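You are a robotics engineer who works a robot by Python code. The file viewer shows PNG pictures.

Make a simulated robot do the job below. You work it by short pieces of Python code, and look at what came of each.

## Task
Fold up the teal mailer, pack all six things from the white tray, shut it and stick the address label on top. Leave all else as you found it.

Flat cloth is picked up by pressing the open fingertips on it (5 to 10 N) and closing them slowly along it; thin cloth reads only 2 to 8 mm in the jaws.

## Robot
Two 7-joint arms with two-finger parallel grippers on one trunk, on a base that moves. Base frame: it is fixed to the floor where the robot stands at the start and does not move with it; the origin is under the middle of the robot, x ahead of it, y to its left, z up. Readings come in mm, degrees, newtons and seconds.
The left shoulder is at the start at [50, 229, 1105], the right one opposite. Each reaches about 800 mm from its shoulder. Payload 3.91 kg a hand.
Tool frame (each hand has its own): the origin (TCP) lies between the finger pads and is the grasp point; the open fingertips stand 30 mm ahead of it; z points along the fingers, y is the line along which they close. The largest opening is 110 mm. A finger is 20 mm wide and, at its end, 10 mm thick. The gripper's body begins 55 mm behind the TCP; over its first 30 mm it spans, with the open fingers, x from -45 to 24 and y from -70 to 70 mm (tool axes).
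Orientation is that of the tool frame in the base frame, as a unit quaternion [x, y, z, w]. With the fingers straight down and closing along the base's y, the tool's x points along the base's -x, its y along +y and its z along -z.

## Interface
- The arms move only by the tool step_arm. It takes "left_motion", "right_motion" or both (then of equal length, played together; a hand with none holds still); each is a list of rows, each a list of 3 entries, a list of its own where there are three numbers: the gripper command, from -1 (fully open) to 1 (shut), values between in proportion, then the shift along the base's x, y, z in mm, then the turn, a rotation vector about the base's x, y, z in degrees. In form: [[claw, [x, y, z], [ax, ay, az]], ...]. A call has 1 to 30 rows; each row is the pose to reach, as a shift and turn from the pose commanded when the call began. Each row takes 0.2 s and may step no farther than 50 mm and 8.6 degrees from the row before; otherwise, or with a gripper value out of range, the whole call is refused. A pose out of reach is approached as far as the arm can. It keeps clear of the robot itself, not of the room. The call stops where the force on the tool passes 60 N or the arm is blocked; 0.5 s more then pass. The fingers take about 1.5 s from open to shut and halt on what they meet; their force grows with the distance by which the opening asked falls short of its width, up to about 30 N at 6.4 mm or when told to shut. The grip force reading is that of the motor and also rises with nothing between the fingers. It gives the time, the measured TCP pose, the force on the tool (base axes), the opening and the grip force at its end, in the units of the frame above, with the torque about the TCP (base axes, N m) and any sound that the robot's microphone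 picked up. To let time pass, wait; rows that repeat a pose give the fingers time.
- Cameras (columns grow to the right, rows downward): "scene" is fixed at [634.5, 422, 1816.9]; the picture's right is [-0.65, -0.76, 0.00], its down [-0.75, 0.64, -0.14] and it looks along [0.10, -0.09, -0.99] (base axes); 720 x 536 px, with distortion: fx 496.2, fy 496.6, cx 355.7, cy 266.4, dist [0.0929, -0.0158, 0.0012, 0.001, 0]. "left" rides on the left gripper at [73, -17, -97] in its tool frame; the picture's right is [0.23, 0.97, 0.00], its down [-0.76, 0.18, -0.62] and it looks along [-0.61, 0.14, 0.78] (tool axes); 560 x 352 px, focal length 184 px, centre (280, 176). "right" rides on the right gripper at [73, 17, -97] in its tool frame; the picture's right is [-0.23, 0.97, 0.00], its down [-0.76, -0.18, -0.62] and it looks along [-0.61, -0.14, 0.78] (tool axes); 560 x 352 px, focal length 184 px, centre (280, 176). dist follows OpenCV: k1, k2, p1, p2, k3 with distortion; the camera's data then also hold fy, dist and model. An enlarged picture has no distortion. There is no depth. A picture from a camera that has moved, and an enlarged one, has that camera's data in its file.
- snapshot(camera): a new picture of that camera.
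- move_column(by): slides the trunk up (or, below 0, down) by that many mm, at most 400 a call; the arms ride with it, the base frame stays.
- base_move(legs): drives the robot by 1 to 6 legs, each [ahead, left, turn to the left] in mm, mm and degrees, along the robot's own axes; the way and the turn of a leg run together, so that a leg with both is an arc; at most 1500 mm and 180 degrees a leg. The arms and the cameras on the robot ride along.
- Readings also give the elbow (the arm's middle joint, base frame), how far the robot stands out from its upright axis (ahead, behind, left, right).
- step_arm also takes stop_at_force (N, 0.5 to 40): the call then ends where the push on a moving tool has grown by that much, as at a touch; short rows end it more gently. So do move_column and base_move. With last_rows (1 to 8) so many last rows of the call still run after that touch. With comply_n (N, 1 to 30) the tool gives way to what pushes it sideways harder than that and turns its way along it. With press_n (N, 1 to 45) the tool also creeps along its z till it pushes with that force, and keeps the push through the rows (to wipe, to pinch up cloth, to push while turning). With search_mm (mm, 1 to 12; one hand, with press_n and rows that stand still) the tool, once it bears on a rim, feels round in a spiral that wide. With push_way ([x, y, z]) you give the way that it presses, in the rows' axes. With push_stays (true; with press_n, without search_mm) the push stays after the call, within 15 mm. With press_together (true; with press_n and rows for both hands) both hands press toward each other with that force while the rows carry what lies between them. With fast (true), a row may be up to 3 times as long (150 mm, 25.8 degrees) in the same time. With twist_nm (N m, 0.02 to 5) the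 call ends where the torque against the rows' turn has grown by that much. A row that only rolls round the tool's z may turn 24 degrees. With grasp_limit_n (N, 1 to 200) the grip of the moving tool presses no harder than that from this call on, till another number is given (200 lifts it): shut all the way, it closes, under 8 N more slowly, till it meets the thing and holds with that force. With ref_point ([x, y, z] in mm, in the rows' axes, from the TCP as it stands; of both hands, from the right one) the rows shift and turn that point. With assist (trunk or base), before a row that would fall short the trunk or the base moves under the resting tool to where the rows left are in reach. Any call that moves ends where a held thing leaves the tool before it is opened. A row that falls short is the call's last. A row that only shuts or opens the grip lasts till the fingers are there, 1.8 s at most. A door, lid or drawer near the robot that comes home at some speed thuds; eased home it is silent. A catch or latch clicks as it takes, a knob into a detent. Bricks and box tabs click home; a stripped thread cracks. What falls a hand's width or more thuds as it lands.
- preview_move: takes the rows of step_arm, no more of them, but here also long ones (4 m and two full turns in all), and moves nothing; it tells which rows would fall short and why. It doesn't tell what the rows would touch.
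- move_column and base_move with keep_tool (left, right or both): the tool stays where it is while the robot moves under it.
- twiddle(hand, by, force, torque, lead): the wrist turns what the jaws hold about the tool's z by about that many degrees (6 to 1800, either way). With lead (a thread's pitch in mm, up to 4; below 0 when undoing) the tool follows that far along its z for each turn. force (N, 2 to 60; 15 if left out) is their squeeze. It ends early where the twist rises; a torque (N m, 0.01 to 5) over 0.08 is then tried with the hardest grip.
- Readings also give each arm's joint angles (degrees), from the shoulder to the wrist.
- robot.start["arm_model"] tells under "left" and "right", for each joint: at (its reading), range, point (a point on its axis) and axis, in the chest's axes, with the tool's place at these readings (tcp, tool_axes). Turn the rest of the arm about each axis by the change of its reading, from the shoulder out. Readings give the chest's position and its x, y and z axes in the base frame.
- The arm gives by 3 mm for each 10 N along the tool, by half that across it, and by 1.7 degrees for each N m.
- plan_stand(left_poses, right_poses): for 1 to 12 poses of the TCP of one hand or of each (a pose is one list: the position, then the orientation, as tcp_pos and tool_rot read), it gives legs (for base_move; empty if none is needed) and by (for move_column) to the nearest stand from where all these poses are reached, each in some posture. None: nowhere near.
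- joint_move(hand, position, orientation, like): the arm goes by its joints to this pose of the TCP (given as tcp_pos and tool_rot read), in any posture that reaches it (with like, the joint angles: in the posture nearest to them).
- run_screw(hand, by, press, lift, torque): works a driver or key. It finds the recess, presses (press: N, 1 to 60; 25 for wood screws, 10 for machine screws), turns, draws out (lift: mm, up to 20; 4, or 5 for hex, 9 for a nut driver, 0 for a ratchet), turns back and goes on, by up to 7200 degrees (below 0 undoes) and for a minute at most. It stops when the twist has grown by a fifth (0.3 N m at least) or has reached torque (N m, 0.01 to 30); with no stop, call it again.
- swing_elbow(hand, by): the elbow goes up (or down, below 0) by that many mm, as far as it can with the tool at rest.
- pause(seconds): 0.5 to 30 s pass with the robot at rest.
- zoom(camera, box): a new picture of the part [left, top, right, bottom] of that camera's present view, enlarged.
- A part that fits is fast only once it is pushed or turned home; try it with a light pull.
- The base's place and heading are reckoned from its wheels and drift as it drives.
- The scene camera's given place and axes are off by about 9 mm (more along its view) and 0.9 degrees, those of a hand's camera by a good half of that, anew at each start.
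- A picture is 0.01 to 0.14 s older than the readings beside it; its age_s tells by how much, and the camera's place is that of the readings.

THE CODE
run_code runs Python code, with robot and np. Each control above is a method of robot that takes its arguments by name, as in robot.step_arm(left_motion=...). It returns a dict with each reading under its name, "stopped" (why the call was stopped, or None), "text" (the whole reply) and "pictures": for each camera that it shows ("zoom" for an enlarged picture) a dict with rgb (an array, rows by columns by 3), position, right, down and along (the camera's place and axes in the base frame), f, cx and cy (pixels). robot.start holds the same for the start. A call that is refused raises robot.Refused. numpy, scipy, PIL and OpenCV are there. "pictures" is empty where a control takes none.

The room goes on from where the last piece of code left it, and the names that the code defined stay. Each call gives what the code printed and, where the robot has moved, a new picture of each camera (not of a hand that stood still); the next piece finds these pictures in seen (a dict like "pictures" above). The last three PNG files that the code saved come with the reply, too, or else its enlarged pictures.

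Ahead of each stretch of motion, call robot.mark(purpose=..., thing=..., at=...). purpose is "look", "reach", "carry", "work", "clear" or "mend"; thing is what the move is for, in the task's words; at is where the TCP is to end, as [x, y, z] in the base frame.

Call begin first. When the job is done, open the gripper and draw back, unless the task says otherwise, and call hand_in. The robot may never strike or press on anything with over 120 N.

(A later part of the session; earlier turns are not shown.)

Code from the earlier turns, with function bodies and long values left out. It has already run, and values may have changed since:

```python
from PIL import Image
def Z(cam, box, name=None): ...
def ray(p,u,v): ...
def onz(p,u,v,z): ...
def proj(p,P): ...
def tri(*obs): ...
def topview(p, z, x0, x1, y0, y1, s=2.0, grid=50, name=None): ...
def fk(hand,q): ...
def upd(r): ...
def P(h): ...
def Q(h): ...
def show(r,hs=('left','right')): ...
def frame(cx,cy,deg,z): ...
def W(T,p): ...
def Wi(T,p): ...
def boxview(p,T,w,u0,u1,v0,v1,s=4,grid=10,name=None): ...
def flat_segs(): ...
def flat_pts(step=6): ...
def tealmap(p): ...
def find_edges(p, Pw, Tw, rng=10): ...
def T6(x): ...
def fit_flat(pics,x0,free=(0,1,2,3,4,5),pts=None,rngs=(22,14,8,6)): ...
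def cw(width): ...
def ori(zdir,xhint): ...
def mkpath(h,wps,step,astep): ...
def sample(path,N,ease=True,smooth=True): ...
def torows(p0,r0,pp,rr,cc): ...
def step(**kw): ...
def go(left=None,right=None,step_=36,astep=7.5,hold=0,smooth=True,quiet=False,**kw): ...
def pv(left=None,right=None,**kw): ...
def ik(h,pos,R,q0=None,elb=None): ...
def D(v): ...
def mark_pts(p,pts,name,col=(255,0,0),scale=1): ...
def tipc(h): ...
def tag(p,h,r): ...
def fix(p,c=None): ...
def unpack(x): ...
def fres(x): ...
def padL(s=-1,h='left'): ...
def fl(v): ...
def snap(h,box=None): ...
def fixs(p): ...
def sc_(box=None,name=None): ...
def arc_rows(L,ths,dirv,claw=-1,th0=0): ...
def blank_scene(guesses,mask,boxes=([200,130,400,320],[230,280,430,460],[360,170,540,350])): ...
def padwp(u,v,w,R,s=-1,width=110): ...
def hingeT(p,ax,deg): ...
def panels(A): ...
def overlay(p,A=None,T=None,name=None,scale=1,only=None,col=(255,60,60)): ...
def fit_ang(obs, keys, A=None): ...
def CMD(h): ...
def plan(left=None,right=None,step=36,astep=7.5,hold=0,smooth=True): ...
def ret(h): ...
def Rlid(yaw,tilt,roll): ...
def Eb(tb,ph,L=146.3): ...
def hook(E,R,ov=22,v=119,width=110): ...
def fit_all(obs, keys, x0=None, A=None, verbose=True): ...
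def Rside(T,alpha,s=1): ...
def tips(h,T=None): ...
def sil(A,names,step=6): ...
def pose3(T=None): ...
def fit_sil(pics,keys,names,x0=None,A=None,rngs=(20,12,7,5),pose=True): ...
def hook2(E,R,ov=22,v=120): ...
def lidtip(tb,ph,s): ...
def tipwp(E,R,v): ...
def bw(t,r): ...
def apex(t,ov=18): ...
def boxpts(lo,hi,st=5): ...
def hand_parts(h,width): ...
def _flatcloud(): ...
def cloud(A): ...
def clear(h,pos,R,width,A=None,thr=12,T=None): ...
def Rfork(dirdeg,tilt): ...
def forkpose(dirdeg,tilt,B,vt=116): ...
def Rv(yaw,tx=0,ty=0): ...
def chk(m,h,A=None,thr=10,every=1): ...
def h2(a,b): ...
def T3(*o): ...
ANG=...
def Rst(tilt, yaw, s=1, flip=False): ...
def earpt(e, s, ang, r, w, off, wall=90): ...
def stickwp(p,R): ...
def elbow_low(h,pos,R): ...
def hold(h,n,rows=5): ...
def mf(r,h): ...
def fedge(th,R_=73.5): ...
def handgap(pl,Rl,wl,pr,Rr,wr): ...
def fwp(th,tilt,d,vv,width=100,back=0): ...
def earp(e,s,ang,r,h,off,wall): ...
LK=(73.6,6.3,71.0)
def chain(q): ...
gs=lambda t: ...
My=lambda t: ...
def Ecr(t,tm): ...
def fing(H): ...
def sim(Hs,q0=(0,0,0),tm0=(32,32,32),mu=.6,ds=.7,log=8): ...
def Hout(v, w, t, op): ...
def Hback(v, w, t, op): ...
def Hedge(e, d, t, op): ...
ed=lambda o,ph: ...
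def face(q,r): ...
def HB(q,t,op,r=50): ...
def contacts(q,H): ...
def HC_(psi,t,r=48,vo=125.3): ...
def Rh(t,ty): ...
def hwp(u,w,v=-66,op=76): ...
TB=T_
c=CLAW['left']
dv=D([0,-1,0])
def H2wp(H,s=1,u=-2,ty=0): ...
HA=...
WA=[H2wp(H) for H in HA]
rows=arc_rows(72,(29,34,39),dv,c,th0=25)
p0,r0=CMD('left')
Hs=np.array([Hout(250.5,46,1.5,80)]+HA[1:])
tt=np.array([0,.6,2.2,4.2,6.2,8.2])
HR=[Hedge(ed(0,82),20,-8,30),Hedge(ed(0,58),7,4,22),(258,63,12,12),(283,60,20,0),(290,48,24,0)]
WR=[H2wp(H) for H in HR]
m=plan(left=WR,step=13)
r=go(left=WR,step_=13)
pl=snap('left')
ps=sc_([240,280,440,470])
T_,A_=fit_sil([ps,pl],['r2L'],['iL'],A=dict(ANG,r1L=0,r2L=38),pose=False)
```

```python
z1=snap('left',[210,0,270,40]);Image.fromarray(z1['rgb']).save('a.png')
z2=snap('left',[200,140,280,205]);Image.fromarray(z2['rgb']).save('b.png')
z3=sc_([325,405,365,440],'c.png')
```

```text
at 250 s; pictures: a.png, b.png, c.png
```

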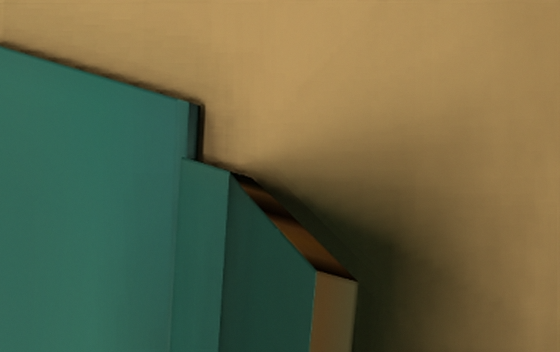

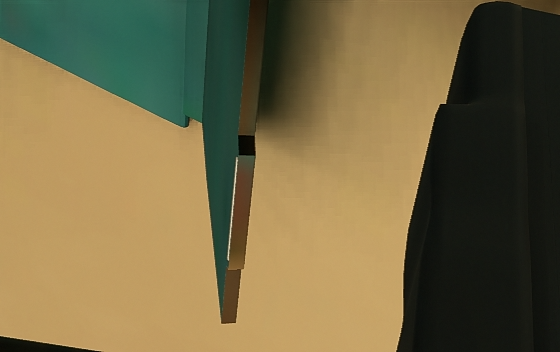

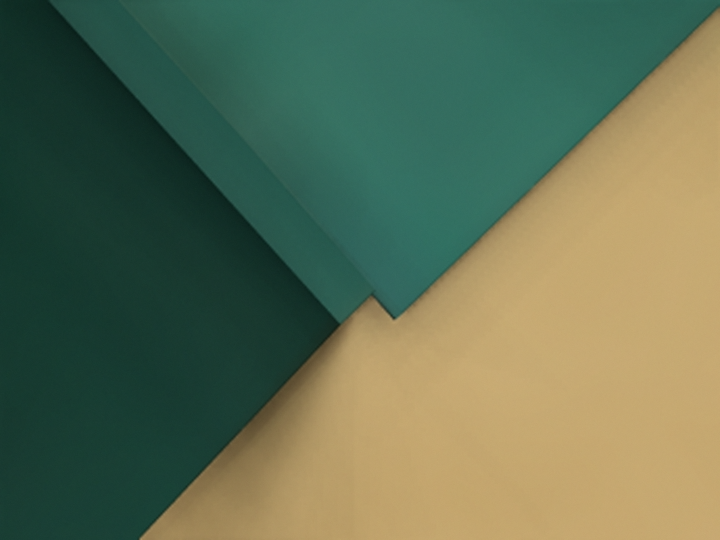

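```python
def contacts(q,H):
    C=chain(q);out={}
    for fi,(o,y,up) in enumerate(fing(H)):
        for ci,loc in enumerate(((0,0),(10,0),(15,25))):
            p=o+loc[0]*y+loc[1]*up
            for li in (0,1,2):
                d=(C[li+1]-C[li])/LK[li];n=np.array([d[1],-d[0]]);s=(p-C[li])@d;g=(p-C[li])@n-1
                if -.5<s<LK[li]+.5 and -4<g<3: out[('c',fi,ci,li)]=(g,s)
        for pi in (1,2,3):
            x,z=(C[pi]-o)@y,(C[pi]-o)@up;th=np.interp(z,[0,19,25,70,75,85],[10,10,15,16,19,19])
            if z>0.3 and z<85:
                if -4<x<3: out[('p',fi,pi)]=(-x-1,z)
                elif th-6<x<th+4: out[('b',fi,pi)]=(x-th-1,z)
    return out
def HB2(q,t,op,r):
    p=face(q,r);a=np.radians(t)
    if sum(q)+t<=180: return Hback(p[0],p[1],t,op)
    p=face(q,r-10);return (p[0]+op/2*np.cos(a),p[1]-op/2*np.sin(a),t,op)
QB=[((8,22,52),28,0,21),((18,27,62),27,0,21),((38,30,66),25,12,21),((60,30,66),22,28,21),((78,30,66),20,42,22),((90,31,67),20,52,30)]
HBs=[Hback(236,12,28,0),Hback(222,15,28,0)]+[HB2(*x) for x in QB]+[HC_(192,20,42,130),HC_(210,16,46,126),HC_(230,11),HC_(250,6),HC_(262,2),HC_(270,0,48,124.5)]
for LEN,mu in (((160,150,150),.6),((160,85,85),.6),((160,85,85),.4)):
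    qb,tmb=sim(HBs[:11],q0=(0,13,33),tm0=(32,45,76),ds=1,mu=mu);print()
LEN=(160,150,150)
```

```text
[231.  10.  28.   0.] q [ 3. 16. 38.] psi 58 {('b', 1, 3): (np.float64(0.3), 53)}
[215.  28.  28.   0.] q [11. 21. 44.] psi 76 {('c', 1, 1, 2): (np.float64(2.5), 17)}
[202.  42.  27.   0.] q [21. 29. 54.] psi 104 {('c', 1, 1, 2): (np.float64(4.9), 17)}
[184.  59.  25.  12.] q [41. 33. 58.] psi 132 {('c', 1, 1, 2): (np.float64(5.9), 17)}
[164.  70.  22.  28.] q [62. 33. 58.] psi 154 {('c', 1, 1, 2): (np.float64(5.9), 18)}
[145.  72.  20.  42.] q [81. 32. 53.] psi 166 {('c', 1, 0, 2): (np.float64(9.2), 8), ('c', 1, 1, 2): (np.float64(0.7), 18)}
[125.  67.  20.  52.] q [91. 35. 59.] psi 185 {('c', 1, 0, 2): (np.float64(5.8), 19)}
[104.  60.  20.  55.] q [90. 37. 66.] psi 193 {('c', 1, 0, 2): (np.float64(3.2), 41)}
[102.  47.  16.  49.] q [90. 43. 78.] psi 211 {('c', 1, 0, 2): (np.float64(3.7), 46)}
[106.  35.  11.  39.] q [ 88.  38. 103.] psi 228 {('c', 0, 0, 0): (np.float64(2.4), 33), ('c', 1, 0, 2): (np.float64(2.9), 52)}

[231.  10.  28.   0.] q [ 2. 17. 39.] psi 58 {('b', 1, 3): (np.float64(0.2), 52)}
[215.  28.  28.   0.] q [10. 23. 46.] psi 79 {('c', 1, 1, 2): (np.float64(1.6), 19)}
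[202.  42.  27.   0.] q [19. 31. 55.] psi 105 {('c', 1, 1, 2): (np.float64(2.6), 19)}
[184.  59.  25.  12.] q [18. 38. 69.] psi 126 {('c', 1, 1, 2): (np.float64(1.8), 47)}
[164.  70.  22.  28.] q [ 0. 13. 34.] psi 47 {}
[145.  72.  20.  42.] q [ 0. 13. 34.] psi 47 {}
[125.  67.  20.  52.] q [ 0. 13. 34.] psi 47 {}
[104.  60.  20.  55.] q [ 0. 13. 34.] psi 47 {}
[102.  47.  16.  49.] q [ 0. 13. 34.] psi 47 {}
[106.  35.  11.  39.] q [ 0. 13. 34.] psi 47 {}

[231.  10.  28.   0.] q [ 2. 17. 39.] psi 58 {('b', 1, 3): (np.float64(0.2), 52)}
[215.  28.  28.   0.] q [10. 23. 46.] psi 79 {('c', 1, 1, 2): (np.float64(1.6), 19)}
[202.  42.  27.   0.] q [19. 31. 55.] psi 105 {('c', 1, 1, 2): (np.float64(2.6), 19)}
[184.  59.  25.  12.] q [14. 39. 71.] psi 124 {('c', 1, 1, 2): (np.float64(1.7), 53)}
[164.  70.  22.  28.] q [ 0. 13. 34.] psi 47 {}
[145.  72.  20.  42.] q [ 0. 13. 34.] psi 47 {}
[125.  67.  20.  52.] q [ 0. 13. 34.] psi 47 {}
[104.  60.  20.  55.] q [ 0. 13. 34.] psi 47 {}
[102.  47.  16.  49.] q [ 0. 13. 34.] psi 47 {}
[106.  35.  11.  39.] q [ 0. 13. 34.] psi 47 {}
at 250 s; pictures: none, as the robot has not moved
```

```python
def Hapex(o,t,d=11,op=0):
    C=chain((o,14,36));a=np.radians(t);up=np.array([np.sin(a),np.cos(a)]);y=np.array([np.cos(a),-np.sin(a)])
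    if o+t<90:
        p=max((C[1],C[2]),key=lambda p:p@y)+y-d*up
    else:
        ao=np.radians(o);p=C[0]+(73.6-d+3)*np.array([np.cos(ao),np.sin(ao)])+np.array([np.sin(ao),-np.cos(ao)])
    return Hback(p[0],p[1],t,op)
HB1=[Hback(238,12,28,0),Hback(218,12,28,0),Hback(205,12,28,0),Hapex(19,28),Hapex(32,27),Hapex(46,26),Hapex(60,25),Hapex(75,24),Hapex(89.5,23)]
HB2_=[Hback(123.5,76,22,0),Hback(117,84,21,8),Hback(103,86,20,26),Hback(85,84,20,44),Hback(68,76,20,56),HC_(195,20,44,130),HC_(210,16,46,126),HC_(230,11)]
for LEN,mu in (((160,150,150),.6),((160,85,85),.6),((160,85,85),.4)):
    qb,tmb=sim(HB1+HB2_,q0=(0,13,33),tm0=(32,45,76),ds=1,mu=mu);print()
LEN=(160,150,150)
```

```text
[227.   7.  28.   0.] q [ 3. 17. 39.] psi 59 {('b', 1, 3): (np.float64(0.3), 58)}
[214.   7.  28.   0.] q [ 6. 21. 45.] psi 72 {('c', 1, 2, 2): (np.float64(1.6), 29)}
[203.  12.  28.   0.] q [18. 22. 42.] psi 81 {('c', 1, 2, 2): (np.float64(2.3), 15), ('b', 1, 2): (np.float64(3.4), 10)}
[195.  28.  27.   0.] q [32. 17. 35.] psi 83 {('c', 1, 2, 2): (np.float64(0.5), 15), ('b', 1, 2): (np.float64(1.8), 11)}
[183.  43.  26.   0.] q [46. 15. 33.] psi 94 {('b', 1, 2): (np.float64(2.4), 11)}
[166.  48.  25.   0.] q [60. 13. 33.] psi 106 {('b', 1, 1): (np.float64(3.0), 11)}
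[151.  58.  24.   0.] q [75. 13. 33.] psi 121 {('c', 1, 1, 0): (np.float64(2.8), 66)}
[134.  61.  23.   0.] q [89. 13. 33.] psi 135 {('c', 1, 1, 0): (np.float64(2.6), 66)}
[133.  72.  22.   0.] q [90. 14. 33.] psi 137 {('c', 1, 1, 1): (np.float64(1.9), 3)}
[130.  79.  21.   8.] q [89. 17. 36.] psi 143 {('c', 1, 1, 2): (np.float64(1.7), 8)}
[125.  78.  20.  26.] q [90. 23. 45.] psi 158 {('c', 1, 0, 2): (np.float64(0.2), 9), ('c', 1, 1, 2): (np.float64(2.4), 19)}
[115.  73.  20.  44.] q [91. 30. 55.] psi 175 {('c', 1, 0, 2): (np.float64(3.4), 25)}
[104.  63.  20.  56.] q [90. 35. 63.] psi 188 {('c', 1, 0, 2): (np.float64(2.9), 42)}
[104.  57.  20.  56.] q [90. 38. 68.] psi 196 {('c', 1, 0, 2): (np.float64(3.2), 43)}
[102.  47.  16.  49.] q [90. 43. 78.] psi 211 {('c', 1, 0, 2): (np.float64(3.7), 46)}
[106.  35.  11.  39.] q [ 88.  38. 103.] psi 228 {('c', 0, 0, 0): (np.float64(2.4), 33), ('c', 1, 0, 2): (np.float64(2.9), 52)}

[227.   7.  28.   0.] q [ 2. 18. 40.] psi 60 {('b', 1, 3): (np.float64(0.2), 57)}
[214.   7.  28.   0.] q [ 4. 23. 47.] psi 73 {('c', 1, 1, 2): (np.float64(0.8), 6), ('c', 1, 2, 2): (np.float64(0.9), 31)}
[203.  12.  28.   0.] q [18. 24. 41.] psi 82 {('c', 1, 2, 2): (np.float64(1.1), 16), ('b', 1, 2): (np.float64(4.0), 10)}
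[195.  28.  27.   0.] q [31. 18. 34.] psi 83 {('c', 1, 2, 2): (np.float64(0.2), 15), ('b', 1, 2): (np.float64(2.3), 11)}
[183.  43.  26.   0.] q [46. 17. 33.] psi 95 {('b', 1, 1): (np.float64(0.4), 5), ('b', 1, 2): (np.float64(2.1), 11)}
[166.  48.  25.   0.] q [60. 13. 33.] psi 106 {('b', 1, 1): (np.float64(3.0), 11)}
[151.  58.  24.   0.] q [75. 13. 33.] psi 121 {('c', 1, 1, 0): (np.float64(2.8), 66)}
[134.  61.  23.   0.] q [89. 13. 33.] psi 135 {('c', 1, 1, 0): (np.float64(2.6), 66)}
[133.  72.  22.   0.] q [90. 15. 33.] psi 138 {('c', 1, 1, 1): (np.float64(1.9), 3)}
[130.  79.  21.   8.] q [88. 21. 40.] psi 149 {('c', 1, 1, 2): (np.float64(1.7), 9)}
[125.  78.  20.  26.] q [90. 24. 44.] psi 159 {('c', 1, 1, 2): (np.float64(1.0), 19)}
[115.  73.  20.  44.] q [87. 32. 57.] psi 177 {('c', 1, 0, 2): (np.float64(1.9), 30)}
[104.  63.  20.  56.] q [84. 36. 66.] psi 187 {('c', 0, 0, 0): (np.float64(0.4), 55), ('c', 1, 0, 2): (np.float64(1.5), 51)}
[104.  57.  20.  56.] q [83. 39. 71.] psi 193 {('c', 0, 0, 0): (np.float64(0.5), 49), ('c', 1, 0, 2): (np.float64(1.6), 53)}
[102.  47.  16.  49.] q [87. 37. 85.] psi 209 {('c', 0, 0, 0): (np.float64(5.0), 42), ('c', 1, 0, 2): (np.float64(1.9), 51)}
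[106.  35.  11.  39.] q [ 88.  38. 103.] psi 228 {('c', 0, 0, 0): (np.float64(3.5), 33), ('c', 1, 0, 2): (np.float64(1.6), 52)}

[227.   7.  28.   0.] q [ 3. 17. 40.] psi 60 {('b', 1, 3): (np.float64(0.2), 57)}
[214.   7.  28.   0.] q [ 5. 22. 46.] psi 72 {('c', 1, 2, 2): (np.float64(1.0), 30)}
[203.  12.  28.   0.] q [18. 23. 41.] psi 82 {('c', 1, 2, 2): (np.float64(1.2), 15), ('b', 1, 2): (np.float64(2.5), 10)}
[195.  28.  27.   0.] q [31. 18. 34.] psi 84 {('c', 1, 2, 2): (np.float64(0.1), 15), ('b', 1, 2): (np.float64(2.5), 11)}
[183.  43.  26.   0.] q [46. 17. 33.] psi 95 {('b', 1, 1): (np.float64(0.5), 5), ('b', 1, 2): (np.float64(2.2), 11)}
[166.  48.  25.   0.] q [60. 13. 33.] psi 106 {('b', 1, 1): (np.float64(2.9), 11)}
[151.  58.  24.   0.] q [75. 13. 33.] psi 121 {('c', 1, 1, 0): (np.float64(2.8), 66)}
[134.  61.  23.   0.] q [89. 13. 33.] psi 135 {('c', 1, 1, 0): (np.float64(2.6), 66)}
[133.  72.  22.   0.] q [90. 15. 33.] psi 138 {('c', 1, 1, 1): (np.float64(2.0), 3)}
[130.  79.  21.   8.] q [87. 22. 42.] psi 151 {('c', 1, 1, 2): (np.float64(2.1), 10)}
[125.  78.  20.  26.] q [89. 25. 47.] psi 161 {('c', 1, 0, 2): (np.float64(1.7), 11), ('c', 1, 1, 2): (np.float64(0.6), 21)}
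[115.  73.  20.  44.] q [80. 34. 62.] psi 176 {('c', 0, 0, 0): (np.float64(0.3), 68), ('c', 1, 0, 2): (np.float64(1.7), 39)}
[104.  63.  20.  56.] q [84. 36. 67.] psi 187 {('c', 0, 0, 0): (np.float64(0.8), 55), ('c', 1, 0, 2): (np.float64(1.5), 51)}
[104.  57.  20.  56.] q [83. 39. 71.] psi 193 {('c', 0, 0, 0): (np.float64(0.9), 49), ('c', 1, 0, 2): (np.float64(1.6), 53)}
[102.  47.  16.  49.] q [87. 38. 84.] psi 209 {('c', 0, 0, 0): (np.float64(4.4), 42), ('c', 1, 0, 2): (np.float64(1.9), 50)}
[106.  35.  11.  39.] q [ 88.  37. 103.] psi 228 {('c', 0, 0, 0): (np.float64(4.0), 33), ('c', 1, 0, 2): (np.float64(1.6), 53)}
at 250 s; pictures: none, as the robot has not moved
```

```python
ANG.update(r1L=14,r2L=36)
HB0=[Hback(262,24,28,0)]+HB1
WB1=[H2wp(H) for H in HB0]
for w,o in zip(WB1,(0,0,5,15,19,32,46,60,75,89)): print(o,clear('left',w[0],w[1],0,dict(ANG,oL=o),12))
pv(left=WB1,step=13)
robot.mark(purpose='work',thing='teal mailer: raise the left side wall',at=fl(WB1[-1][0]))
r=go(left=WB1,step_=13,hold=2);print(mf(r,'left'),r['right_force'])
pl=snap('left');ps=sc_([240,280,440,470]);A_=dict(ANG,oL=89,eFL=88,eBL=88)
overlay(pl,A_,name='a.png',scale=2);overlay(ps,A_,name='b.png')
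```

```text
0 
0 f+-table:5 f--iL:7 f--table:9
5 f+-table:5 f--iL:0 f--table:9
15 f+-table:5 f--rL:9 f--iL:6 f--table:9 carriage-iL:4 body-iL:6
19 f+-rL:12 f+-iL:12 f+-table:9 f--oL:5 f--rL:2 f--iL:0 carriage-iL:1 body-iL:1
32 f+-rL:12 f+-iL:12 f--oL:4 f--rL:2 f--iL:1 body-iL:4
46 f+-iL:12 f--oL:2 f--rL:2 f--iL:2 body-iL:12
60 f--oL:2 f--rL:2 f--iL:2
75 f+-oL:12 f--eFL:9 f--oL:2 f--rL:3 f--iL:5
89 f+-eFL:2 f+-eBL:10 f+-oL:11 f--eFL:1 f--eBL:10 f--oL:2 f--rL:4 f--iL:7
18 rows: every row is in reach
t 253.7 stopped None
  left [594.8 509.1 923.4] z [0.029, -0.384, -0.923] x [-0.998, -0.058, -0.007] F [-5.7, 16.1, 30.8] w 0.0 gf 23.0 q [41.8, 60.1, -64.1, 126.4, 72.0, -68.7, 62.5]
[-5.85, 15.48, 31.58] [-4.5, -6.8, 30.6]
at 254 s; pictures: scene, left, a.png, b.png
```

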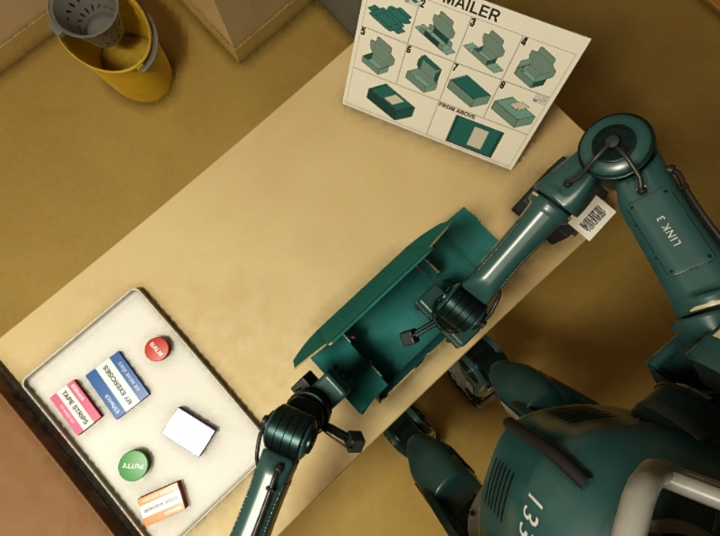

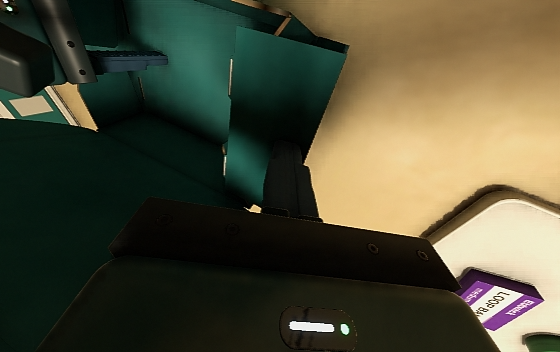

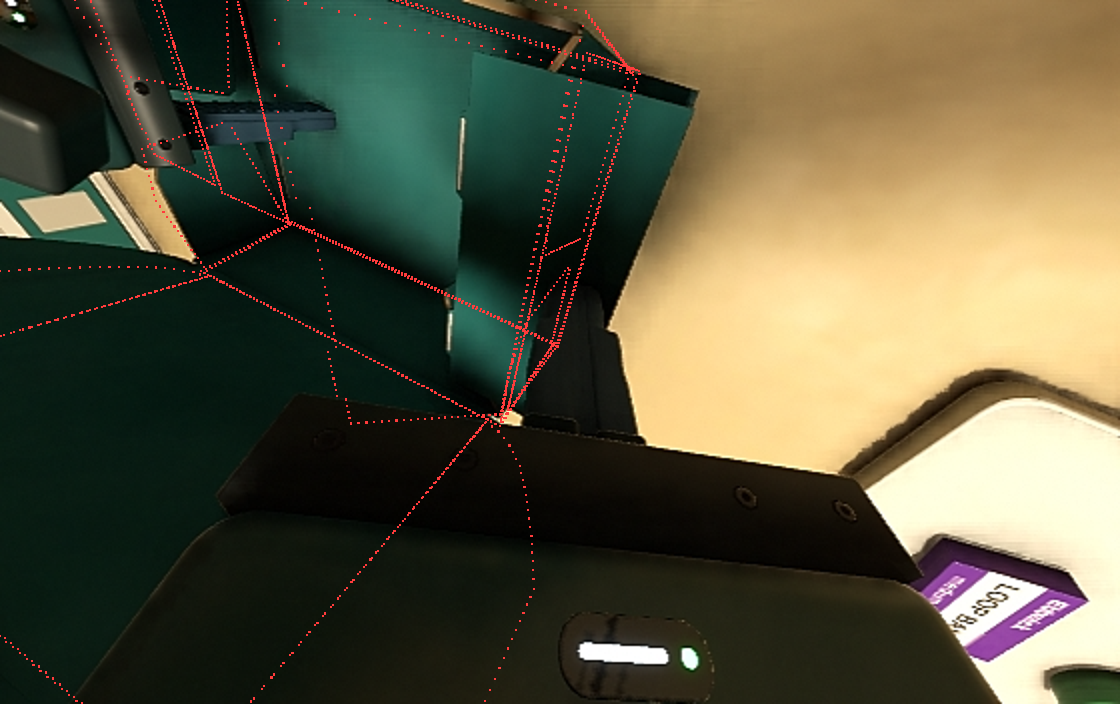

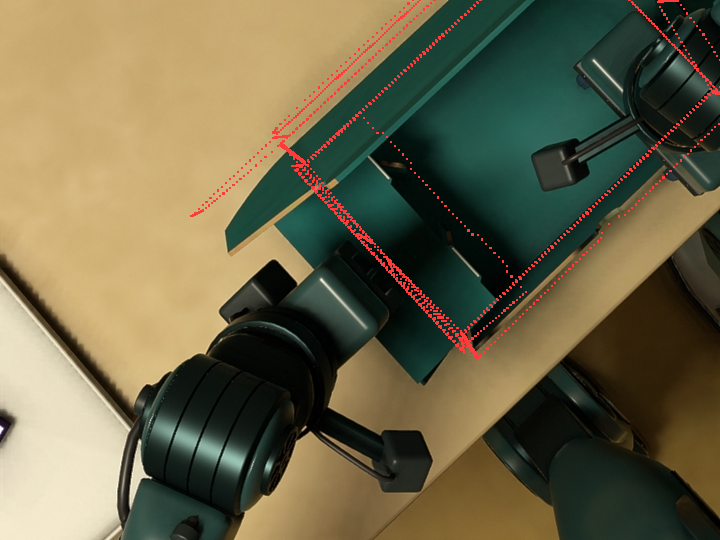

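```python
A_=fit_ang([(pl,'iL',1,474/2,52/2),(pl,'iL',0,690/2,104/2),(pl,'oL',1,698/2,92/2),(ps,'iL',1,497,297),(ps,'iL',0,422,382),(ps,'iL',11,275,225)],['oL','r1L','r2L'],dict(ANG,oL=50,r1L=50,r2L=85))
print(chain((A_['oL'],A_['r1L'],A_['r2L'])).round(1))
print('tip corners',[Wi(TB,P('left')+Q('left').apply([0,y,30])).round(1) for y in (-10,0,10)])
z1=snap('left',[200,0,380,120]);Image.fromarray(z1['rgb']).save('a.png')
z3=sc_([300,320,410,420],'b.png')
pr=snap('right');Image.fromarray(pr['rgb']).resize((1120,704)).save('c.png')
```

```text
{'oL': 61.7, 'r1L': 50.0, 'r2L': 68.6} res [  1.8  -2.4  -0.7  -0.5   1.7  -1.9   3.4   4.6   0.4   1.7 -15.  -19.2]
[[123.5  -1. ]
 [158.4  63.8]
 [156.1  69.6]
 [ 85.1  69.3]]
tip corners [array([  0.9, 130.1,  77.3]), array([  0.9, 139.4,  73.4]), array([  0.8, 148.6,  69.6])]
at 254 s; pictures: a.png, b.png, c.png
```

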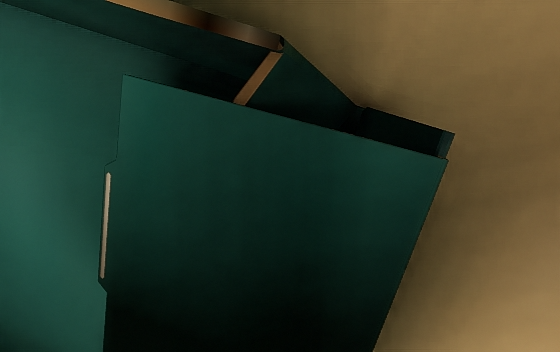

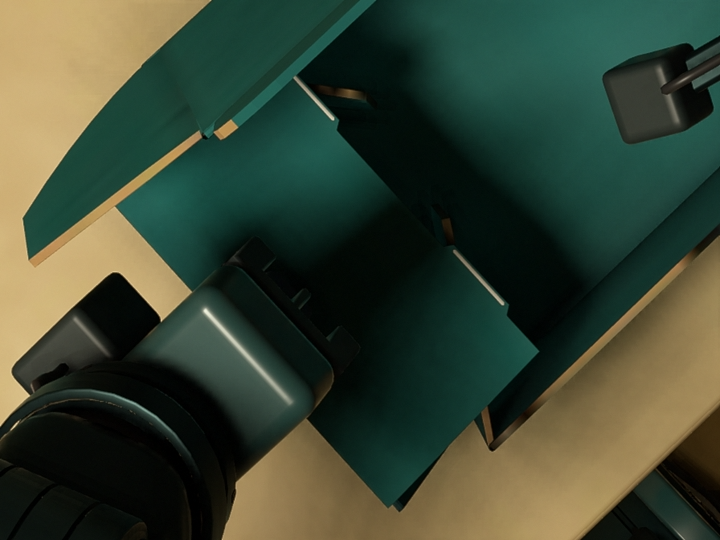

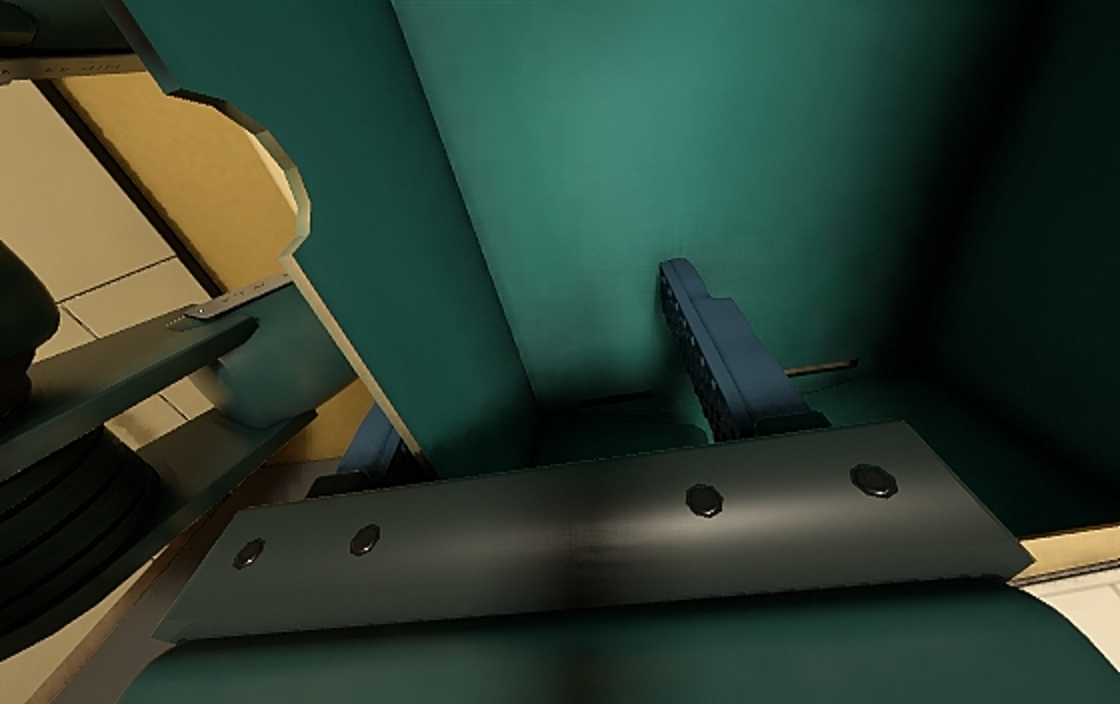

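```python
def Hin(v,w,t,op):
    a=np.radians(t);return (v+op/2*np.cos(a),w-op/2*np.sin(a),t,op)
def Hstr(o,psi,t,op,d=None):
    # outer pad on the roll, inner pad's tip on the inner wall
    ph=psi-o;C=chain((o,ph*.42,ph*.58));a=np.radians(t);up=np.array([np.sin(a),np.cos(a)]);y=np.array([np.cos(a),-np.sin(a)])
    ap=max((C[1],C[2]),key=lambda p:p@y)+y
    dd=(C[3]-C[2])/71;n=np.array([dd[1],-dd[0]]);f0=C[2]+n
    r_=((ap-op*y-f0)@y)/(dd@y);p=f0+r_*dd
    H=Hin(p[0],p[1],t,op);ot=p+op*y;ao=np.radians(o);g=(ot-C[0])@np.array([np.sin(ao),-np.cos(ao)])-1
    if g<0: H=(H[0]-g*(-dd[0])/(-dd@np.array([np.sin(ao),-np.cos(ao)])),H[1]-g*(-dd[1])/(-dd@np.array([np.sin(ao),-np.cos(ao)])),t,op)
    return H
HM=[Hin(139.4,74.5,23,0),Hin(142,79,22,0),Hin(141,80,20,16),Hin(139,81,22,34),Hin(137,82,32,46),Hin(135,83,42,46)]
HM2=[Hstr(62,153,42,46),Hstr(72,154,42,46),Hstr(82,157,40,46),Hstr(89.5,162,36,46)]
HC=[HC_(180,27,46,126),HC_(195,21,46,126),HC_(210,16,46,126),HC_(230,11)]
for LEN,mu in (((160,150,150),.6),((160,85,85),.6),((160,85,85),.45)):
    qb,tmb=sim(HM+HM2+HC,q0=(62,46,60),tm0=(62,50,70),ds=1,mu=mu);print()
LEN=(160,150,150)
```

```text
[142.  79.  22.   0.] q [56. 40. 57.] psi 153 {('c', 1, 1, 2): (np.float64(3.4), 35)}
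[149.  77.  20.  16.] q [57. 40. 57.] psi 153 {('c', 1, 1, 2): (np.float64(3.4), 35)}
[155.  75.  22.  34.] q [58. 39. 56.] psi 153 {('c', 1, 1, 2): (np.float64(3.2), 36)}
[157.  70.  32.  46.] q [60. 38. 53.] psi 151 {('c', 1, 0, 2): (np.float64(3.9), 26)}
[152.  68.  42.  46.] q [62. 37. 52.] psi 151 {('c', 1, 0, 2): (np.float64(3.9), 26)}
[139.  74.  42.  46.] q [72. 32. 46.] psi 150 {('c', 1, 0, 2): (np.float64(2.7), 26)}
[128.  77.  42.  46.] q [81. 28. 40.] psi 148 {('c', 1, 0, 2): (np.float64(1.7), 27)}
[116.  78.  40.  46.] q [85. 28. 42.] psi 155 {('c', 1, 0, 2): (np.float64(1.6), 33)}
[106.  76.  36.  46.] q [90. 29. 42.] psi 161 {('c', 1, 0, 2): (np.float64(1.6), 34)}
[100.  65.  27.  58.] q [90. 37. 53.] psi 180 {('c', 1, 0, 2): (np.float64(2.3), 45)}
[101.  56.  21.  54.] q [90. 43. 62.] psi 195 {('c', 1, 0, 2): (np.float64(3.1), 45)}
[102.  47.  16.  49.] q [90. 49. 71.] psi 211 {('c', 1, 0, 2): (np.float64(3.9), 46)}
[106.  35.  11.  39.] q [88. 44. 96.] psi 228 {('c', 0, 0, 0): (np.float64(2.4), 33), ('c', 1, 0, 2): (np.float64(3.0), 52)}

[142.  79.  22.   0.] q [48. 43. 61.] psi 151 {('c', 1, 1, 2): (np.float64(1.7), 46)}
[149.  77.  20.  16.] q [48. 43. 61.] psi 151 {('c', 1, 1, 2): (np.float64(1.6), 47)}
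[155.  75.  22.  34.] q [48. 42. 60.] psi 151 {('c', 1, 1, 2): (np.float64(1.6), 49)}
[157.  70.  32.  46.] q [49. 42. 59.] psi 150 {('c', 1, 0, 2): (np.float64(1.7), 41)}
[152.  68.  42.  46.] q [50. 41. 59.] psi 150 {('c', 0, 0, 0): (np.float64(1.0), 70), ('p', 0, 1): (np.float64(0.2), 3), ('c', 1, 0, 2): (np.float64(1.8), 42)}
[139.  74.  42.  46.] q [62. 36. 55.] psi 153 {('c', 0, 0, 0): (np.float64(3.1), 68), ('c', 1, 0, 2): (np.float64(1.6), 40)}
[128.  77.  42.  46.] q [72. 33. 50.] psi 154 {('c', 0, 0, 0): (np.float64(2.8), 66), ('c', 1, 0, 2): (np.float64(1.3), 39)}
[116.  78.  40.  46.] q [82. 30. 46.] psi 157 {('c', 0, 0, 0): (np.float64(2.5), 65), ('c', 1, 0, 2): (np.float64(1.1), 37)}
[106.  76.  36.  46.] q [89. 29. 44.] psi 162 {('c', 0, 0, 0): (np.float64(2.4), 64), ('c', 1, 0, 2): (np.float64(1.1), 36)}
[100.  65.  27.  58.] q [88. 38. 54.] psi 181 {('c', 0, 0, 0): (np.float64(0.8), 53), ('c', 1, 0, 2): (np.float64(1.3), 48)}
[101.  56.  21.  54.] q [88. 44. 63.] psi 195 {('c', 0, 0, 0): (np.float64(1.4), 47), ('c', 1, 0, 2): (np.float64(1.7), 48)}
[102.  47.  16.  49.] q [88. 49. 72.] psi 209 {('c', 0, 0, 0): (np.float64(1.3), 42), ('c', 1, 0, 2): (np.float64(2.1), 49)}
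[106.  35.  11.  39.] q [88. 44. 96.] psi 228 {('c', 0, 0, 0): (np.float64(3.6), 33), ('c', 1, 0, 2): (np.float64(1.7), 52)}

[142.  79.  22.   0.] q [45. 43. 62.] psi 150 {('c', 1, 1, 2): (np.float64(1.6), 50)}
[149.  77.  20.  16.] q [45. 43. 62.] psi 150 {('c', 1, 1, 2): (np.float64(1.6), 52)}
[155.  75.  22.  34.] q [45. 43. 62.] psi 150 {('c', 1, 1, 2): (np.float64(1.5), 54)}
[157.  70.  32.  46.] q [45. 43. 60.] psi 149 {('c', 0, 0, 1): (np.float64(1.9), 6), ('c', 1, 0, 2): (np.float64(1.1), 45), ('c', 1, 1, 2): (np.float64(0.5), 55)}
[152.  68.  42.  46.] q [50. 40. 60.] psi 150 {('c', 0, 0, 0): (np.float64(1.1), 70), ('p', 0, 1): (np.float64(0.3), 3), ('c', 1, 0, 2): (np.float64(1.8), 42)}
[139.  74.  42.  46.] q [62. 36. 55.] psi 153 {('c', 0, 0, 0): (np.float64(2.8), 68), ('c', 1, 0, 2): (np.float64(1.6), 40)}
[128.  77.  42.  46.] q [72. 33. 50.] psi 154 {('c', 0, 0, 0): (np.float64(2.5), 66), ('c', 1, 0, 2): (np.float64(1.3), 38)}
[116.  78.  40.  46.] q [82. 30. 45.] psi 157 {('c', 0, 0, 0): (np.float64(2.3), 65), ('c', 1, 0, 2): (np.float64(1.1), 37)}
[106.  76.  36.  46.] q [89. 29. 44.] psi 162 {('c', 0, 0, 0): (np.float64(2.2), 64), ('c', 1, 0, 2): (np.float64(1.0), 36)}
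[100.  65.  27.  58.] q [88. 38. 55.] psi 181 {('c', 0, 0, 0): (np.float64(1.1), 53), ('c', 1, 0, 2): (np.float64(1.3), 48)}
[101.  56.  21.  54.] q [88. 44. 63.] psi 195 {('c', 0, 0, 0): (np.float64(1.5), 47), ('c', 1, 0, 2): (np.float64(1.7), 48)}
[102.  47.  16.  49.] q [88. 49. 72.] psi 209 {('c', 0, 0, 0): (np.float64(1.7), 42), ('c', 1, 0, 2): (np.float64(2.1), 49)}
[106.  35.  11.  39.] q [88. 43. 97.] psi 228 {('c', 0, 0, 0): (np.float64(4.0), 33), ('c', 1, 0, 2): (np.float64(1.7), 52)}
at 254 s; pictures: none, as the robot has not moved
```

```python
HMx=[Hin(141,80,23,0),Hin(141,81,21,14),Hin(139.5,81.5,22,32),Hin(137,82,31,48),Hin(135,83,42,48)]
WM=[H2wp(H,u=0) for H in HMx]
p0,r0=CMD('left');print(Wi(TB,p0),Wi(TB,P('left')))
Hs=np.array([Hin(139.4,74,23,0)]+HMx);tt=np.array([0,2,4,7,10,13]);rows=[]
for t in (1,2,2,3,4,5,6,7,8,9,10,11,12,12.7,13,13,13):
    H=[np.interp(t,tt,Hs[:,k]) for k in range(4)];w=H2wp(H,u=0)
    rows.append([w[2],fl(w[0]-p0),fl(np.degrees((w[1]*r0.inv()).as_rotvec()))])
print(robot.preview_move(left_motion=rows)['text'])
robot.mark(purpose='mend',thing='teal mailer: left side wall',at=fl(WM[-1][0]))
r=step(left_motion=rows);show(r,['left']);print(mf(r,'left'),padL(-1),padL(1),r['right_force'])
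pl=snap('left');ps=sc_([280,300,430,440]);A_=dict(ANG,oL=55,r1L=40,r2L=57)
overlay(pl,A_,name='a.png',scale=2);overlay(ps,A_,name='b.png')
```

```text
[  1.39 146.45  91.67] [  0.61 150.92 101.1 ]
every row is in reach
t 257.2 stopped None
  left [590.3 531.2 909.6] z [0.025, -0.666, -0.745] x [-0.999, -0.045, 0.006] F [0.4, 1.0, 1.4] w 47.4 gf 0.3 q [30.6, 70.0, -60.0, 120.0, 95.8, -47.3, 33.6]
[-0.25, 1.26, 2.03] [ -3.04 135.55  80.75] [ -3.01 170.87  49.14] [-6.4, -5.8, 31.2]
at 257 s; pictures: scene, left, a.png, b.png
```

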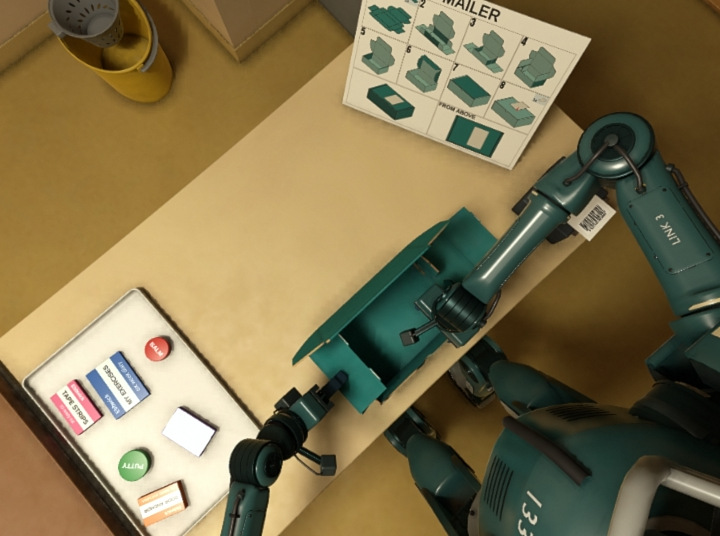

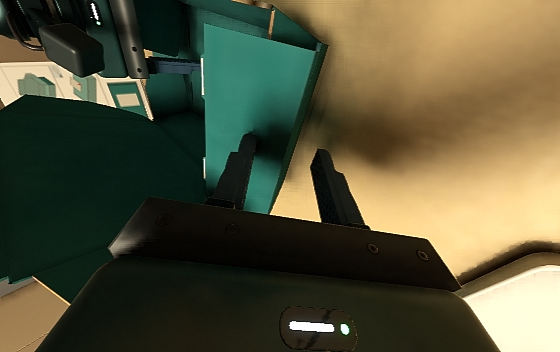

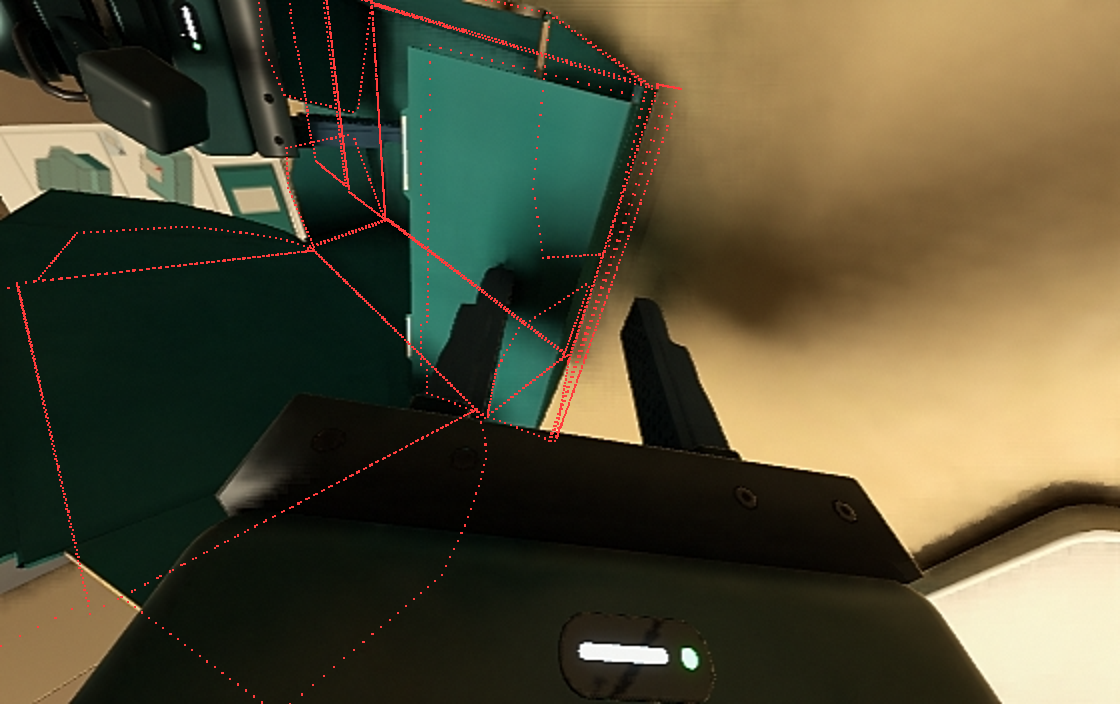

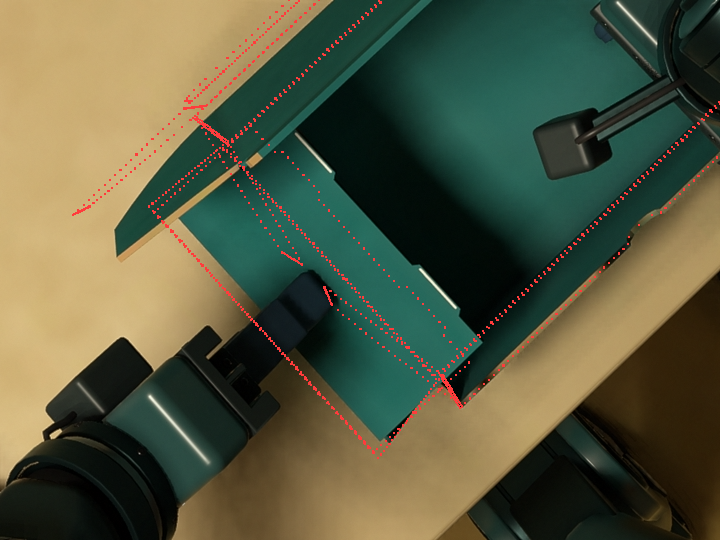

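```python
A_=fit_ang([(pl,'iL',1,409/2,46/2),(pl,'iL',0,631/2,102/2),(pl,'oL',1,655/2,88/2),(ps,'iL',1,481,342),(ps,'iL',0,383,440)],['oL','r1L','r2L'],dict(ANG,oL=62,r1L=40,r2L=50))
HM2=[Hstr(64,153,42,48),Hstr(73,154,42,48),Hstr(82,157,40,48),Hstr(89.5,162,36,48)]
WM2=[H2wp(H,u=-2) for H in HM2]
for w,(o,ph) in zip(WM2,((64,89),(73,81),(82,75),(89.5,72))): print(o,clear('left',w[0],w[1],48,dict(ANG,oL=o,r1L=ph*.42,r2L=ph*.58,B=83,lid=17,eFL=88,eBL=88),12),round(handgap(w[0],w[1],48,P('right'),Q('right'),75)))
robot.mark(purpose='work',thing='teal mailer: raise the left side wall',at=fl(WM2[-1][0]))
r=go(left=WM2,step_=7,hold=2,stop_at_force=16);print(mf(r,'left'),padL(-1),padL(1),r['right_force'])
pl=snap('left');ps=sc_([280,290,430,430]);A_=dict(ANG,oL=89,r1L=30,r2L=43,B=83,lid=17,eFL=89,eBL=89)
overlay(pl,A_,name='a.png',scale=2);overlay(ps,A_,name='b.png')
```

```text
{'oL': 60.6, 'r1L': 56.1, 'r2L': 39.0} res [ 2.1 -3.7  2.6 -3.9  0.4 -3.5  4.5  4.4  2.7  1.6]
64 f+-oL:2 f+-rL:3 f+-iL:8 f--iL:2 93
73 f+-oL:2 f+-rL:5 f+-iL:9 f--iL:2 83
82 f+-eFL:11 f+-eBL:12 f+-oL:2 f+-rL:6 f+-iL:11 f--iL:2 72
89.5 f+-eFL:3 f+-eBL:5 f+-oL:2 f+-rL:7 f--iL:2 62
t 260.1 stopped None
  left [596.1 480.3 921.2] z [0.027, -0.591, -0.806] x [-0.999, -0.051, 0.004] F [0.0, 1.9, 1.4] w 47.9 gf 0.8 q [36.8, 60.5, -62.4, 124.2, 79.0, -55.7, 54.7]
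[-0.09, 1.38, 1.58] [ 0.38 85.03 88.87] [  0.27 123.66  60.55] [-5.9, -6.1, 32.0]
at 260 s; pictures: scene, left, a.png, b.png
```

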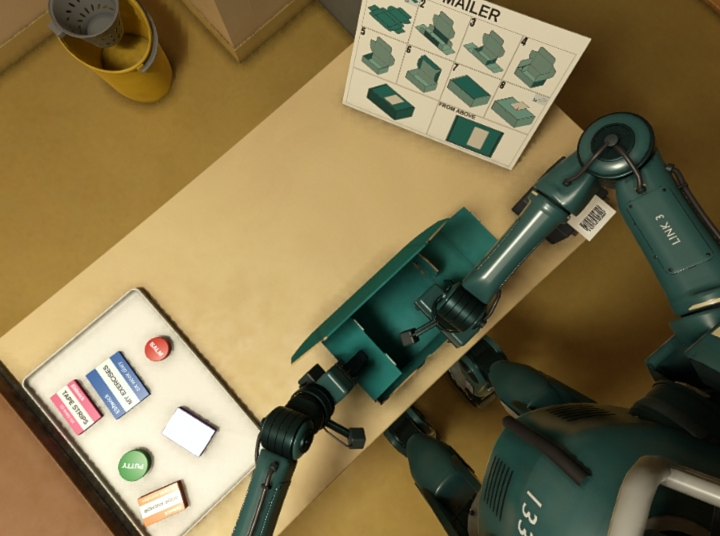

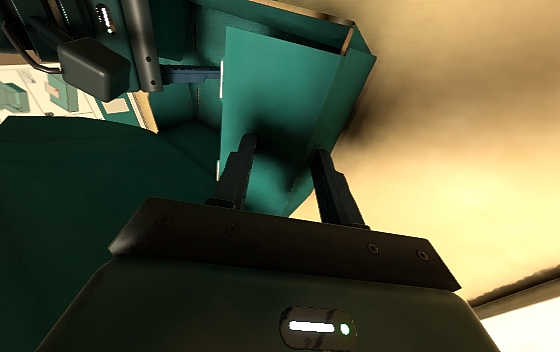

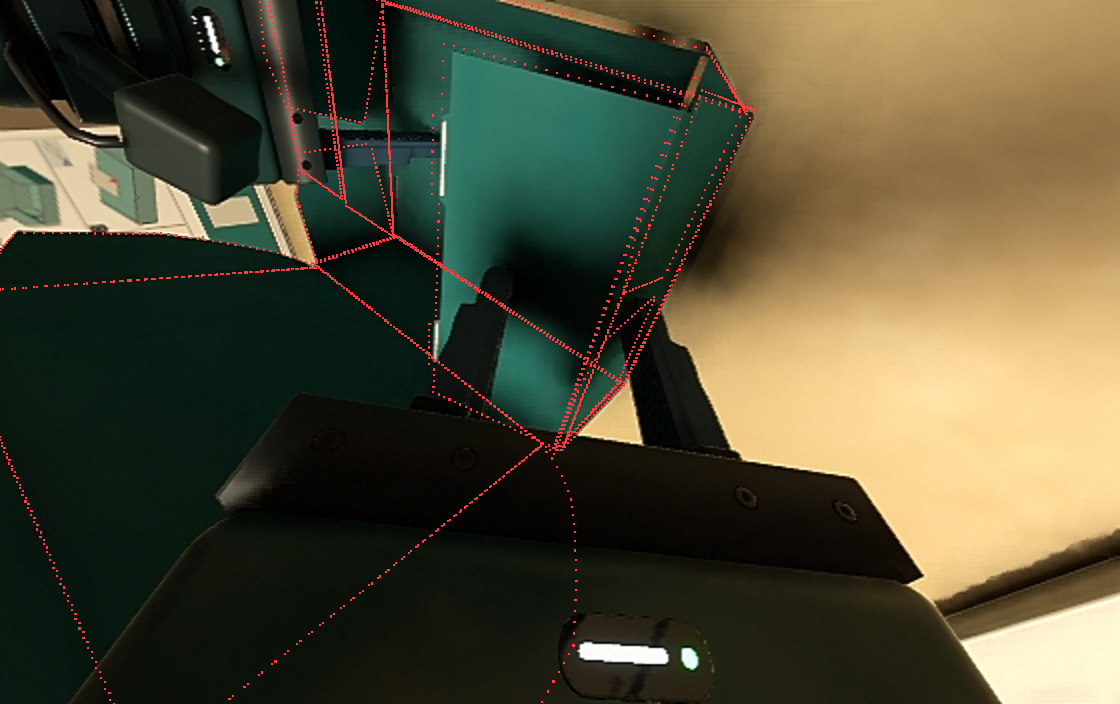

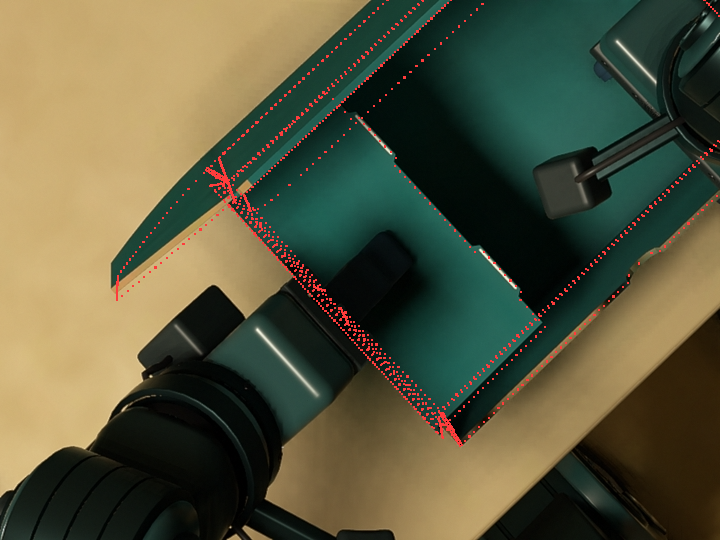

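```python
ANG.update(B=83,lid=16,eFL=89,eBL=89,oL=89)
HC=[HC_(180,27,37,125.3),HC_(195,21,40.5,125.3),HC_(210,16,46,125.3),HC_(222,13,47,125.3),HC_(235,10,48,125.3)]
print(np.round(HC,1))
WC=[H2wp(H,u=-2) for H in HC]
WC=[(w[0],w[1],cw(48) if i<3 else w[2]) for i,w in enumerate(WC)]
print([round(handgap(w[0],w[1],48,P('right'),Q('right'),75)) for w in WC],[clear('left',w[0],w[1],40,dict(ANG,r1L=60,r2L=80),10) for w in WC[-2:]])
m=plan(left=WC,step=7,hold=2);print([round((1-x[0])*55,1) for x in m['left_motion']])
robot.mark(purpose='work',thing='teal mailer: fold the left inner wall down',at=fl(WC[-1][0]))
r=step(**m,stop_at_force=20);show(r);print(mf(r,'left'),padL(-1),padL(1))
pl=snap('left');ps=sc_([280,290,430,430]);A_=dict(ANG,oL=89,r1L=70,r2L=76)
overlay(pl,A_,name='a.png',scale=2);overlay(ps,A_,name='b.png');z=snap('left',[250,0,400,110]);Image.fromarray(z['rgb']).save('c.png')
```

```text
[[104.2  67.2  27.   47.5]
 [102.9  58.7  21.   48. ]
 [102.1  47.4  16.   48.2]
 [104.3  40.   13.   43.1]
 [107.7  33.2  10.   35.7]]
[61, 52, 41, 37, 35] ['f+-eFL:3 f+-eBL:3 f+-oL:1 f+-rL:8 f--iL:7', 'f+-eFL:7 f+-eBL:7 f+-oL:4 f--iL:0']
[48.0, 48.0, 48.0, 48.0, 47.4, 42.7, 37.8, 35.7, 35.7, 35.7]
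t 262.6 stopped None
  left [594.6 469.  888.8] z [0.013, -0.177, -0.984] x [-0.999, -0.052, -0.003] F [-0.7, -1.9, 5.8] w 36.1 gf 1.8 q [46.4, 45.3, -73.4, 122.1, 59.2, -82.1, 74.7]
  right [551.9 286.3 853.5] z [-0.027, 0.079, -0.997] x [-0.041, 0.996, 0.08] F [-5.6, -5.0, 31.1] w 74.6 gf 0.0 q [79.9, 25.1, -118.8, 118.3, -114.6, 61.6, 8.1]
[-0.75, -1.69, 7.31] [-1.54 87.79 40.18] [ -1.55 123.32  33.77]
at 263 s; pictures: scene, left, a.png, b.png, c.png
```

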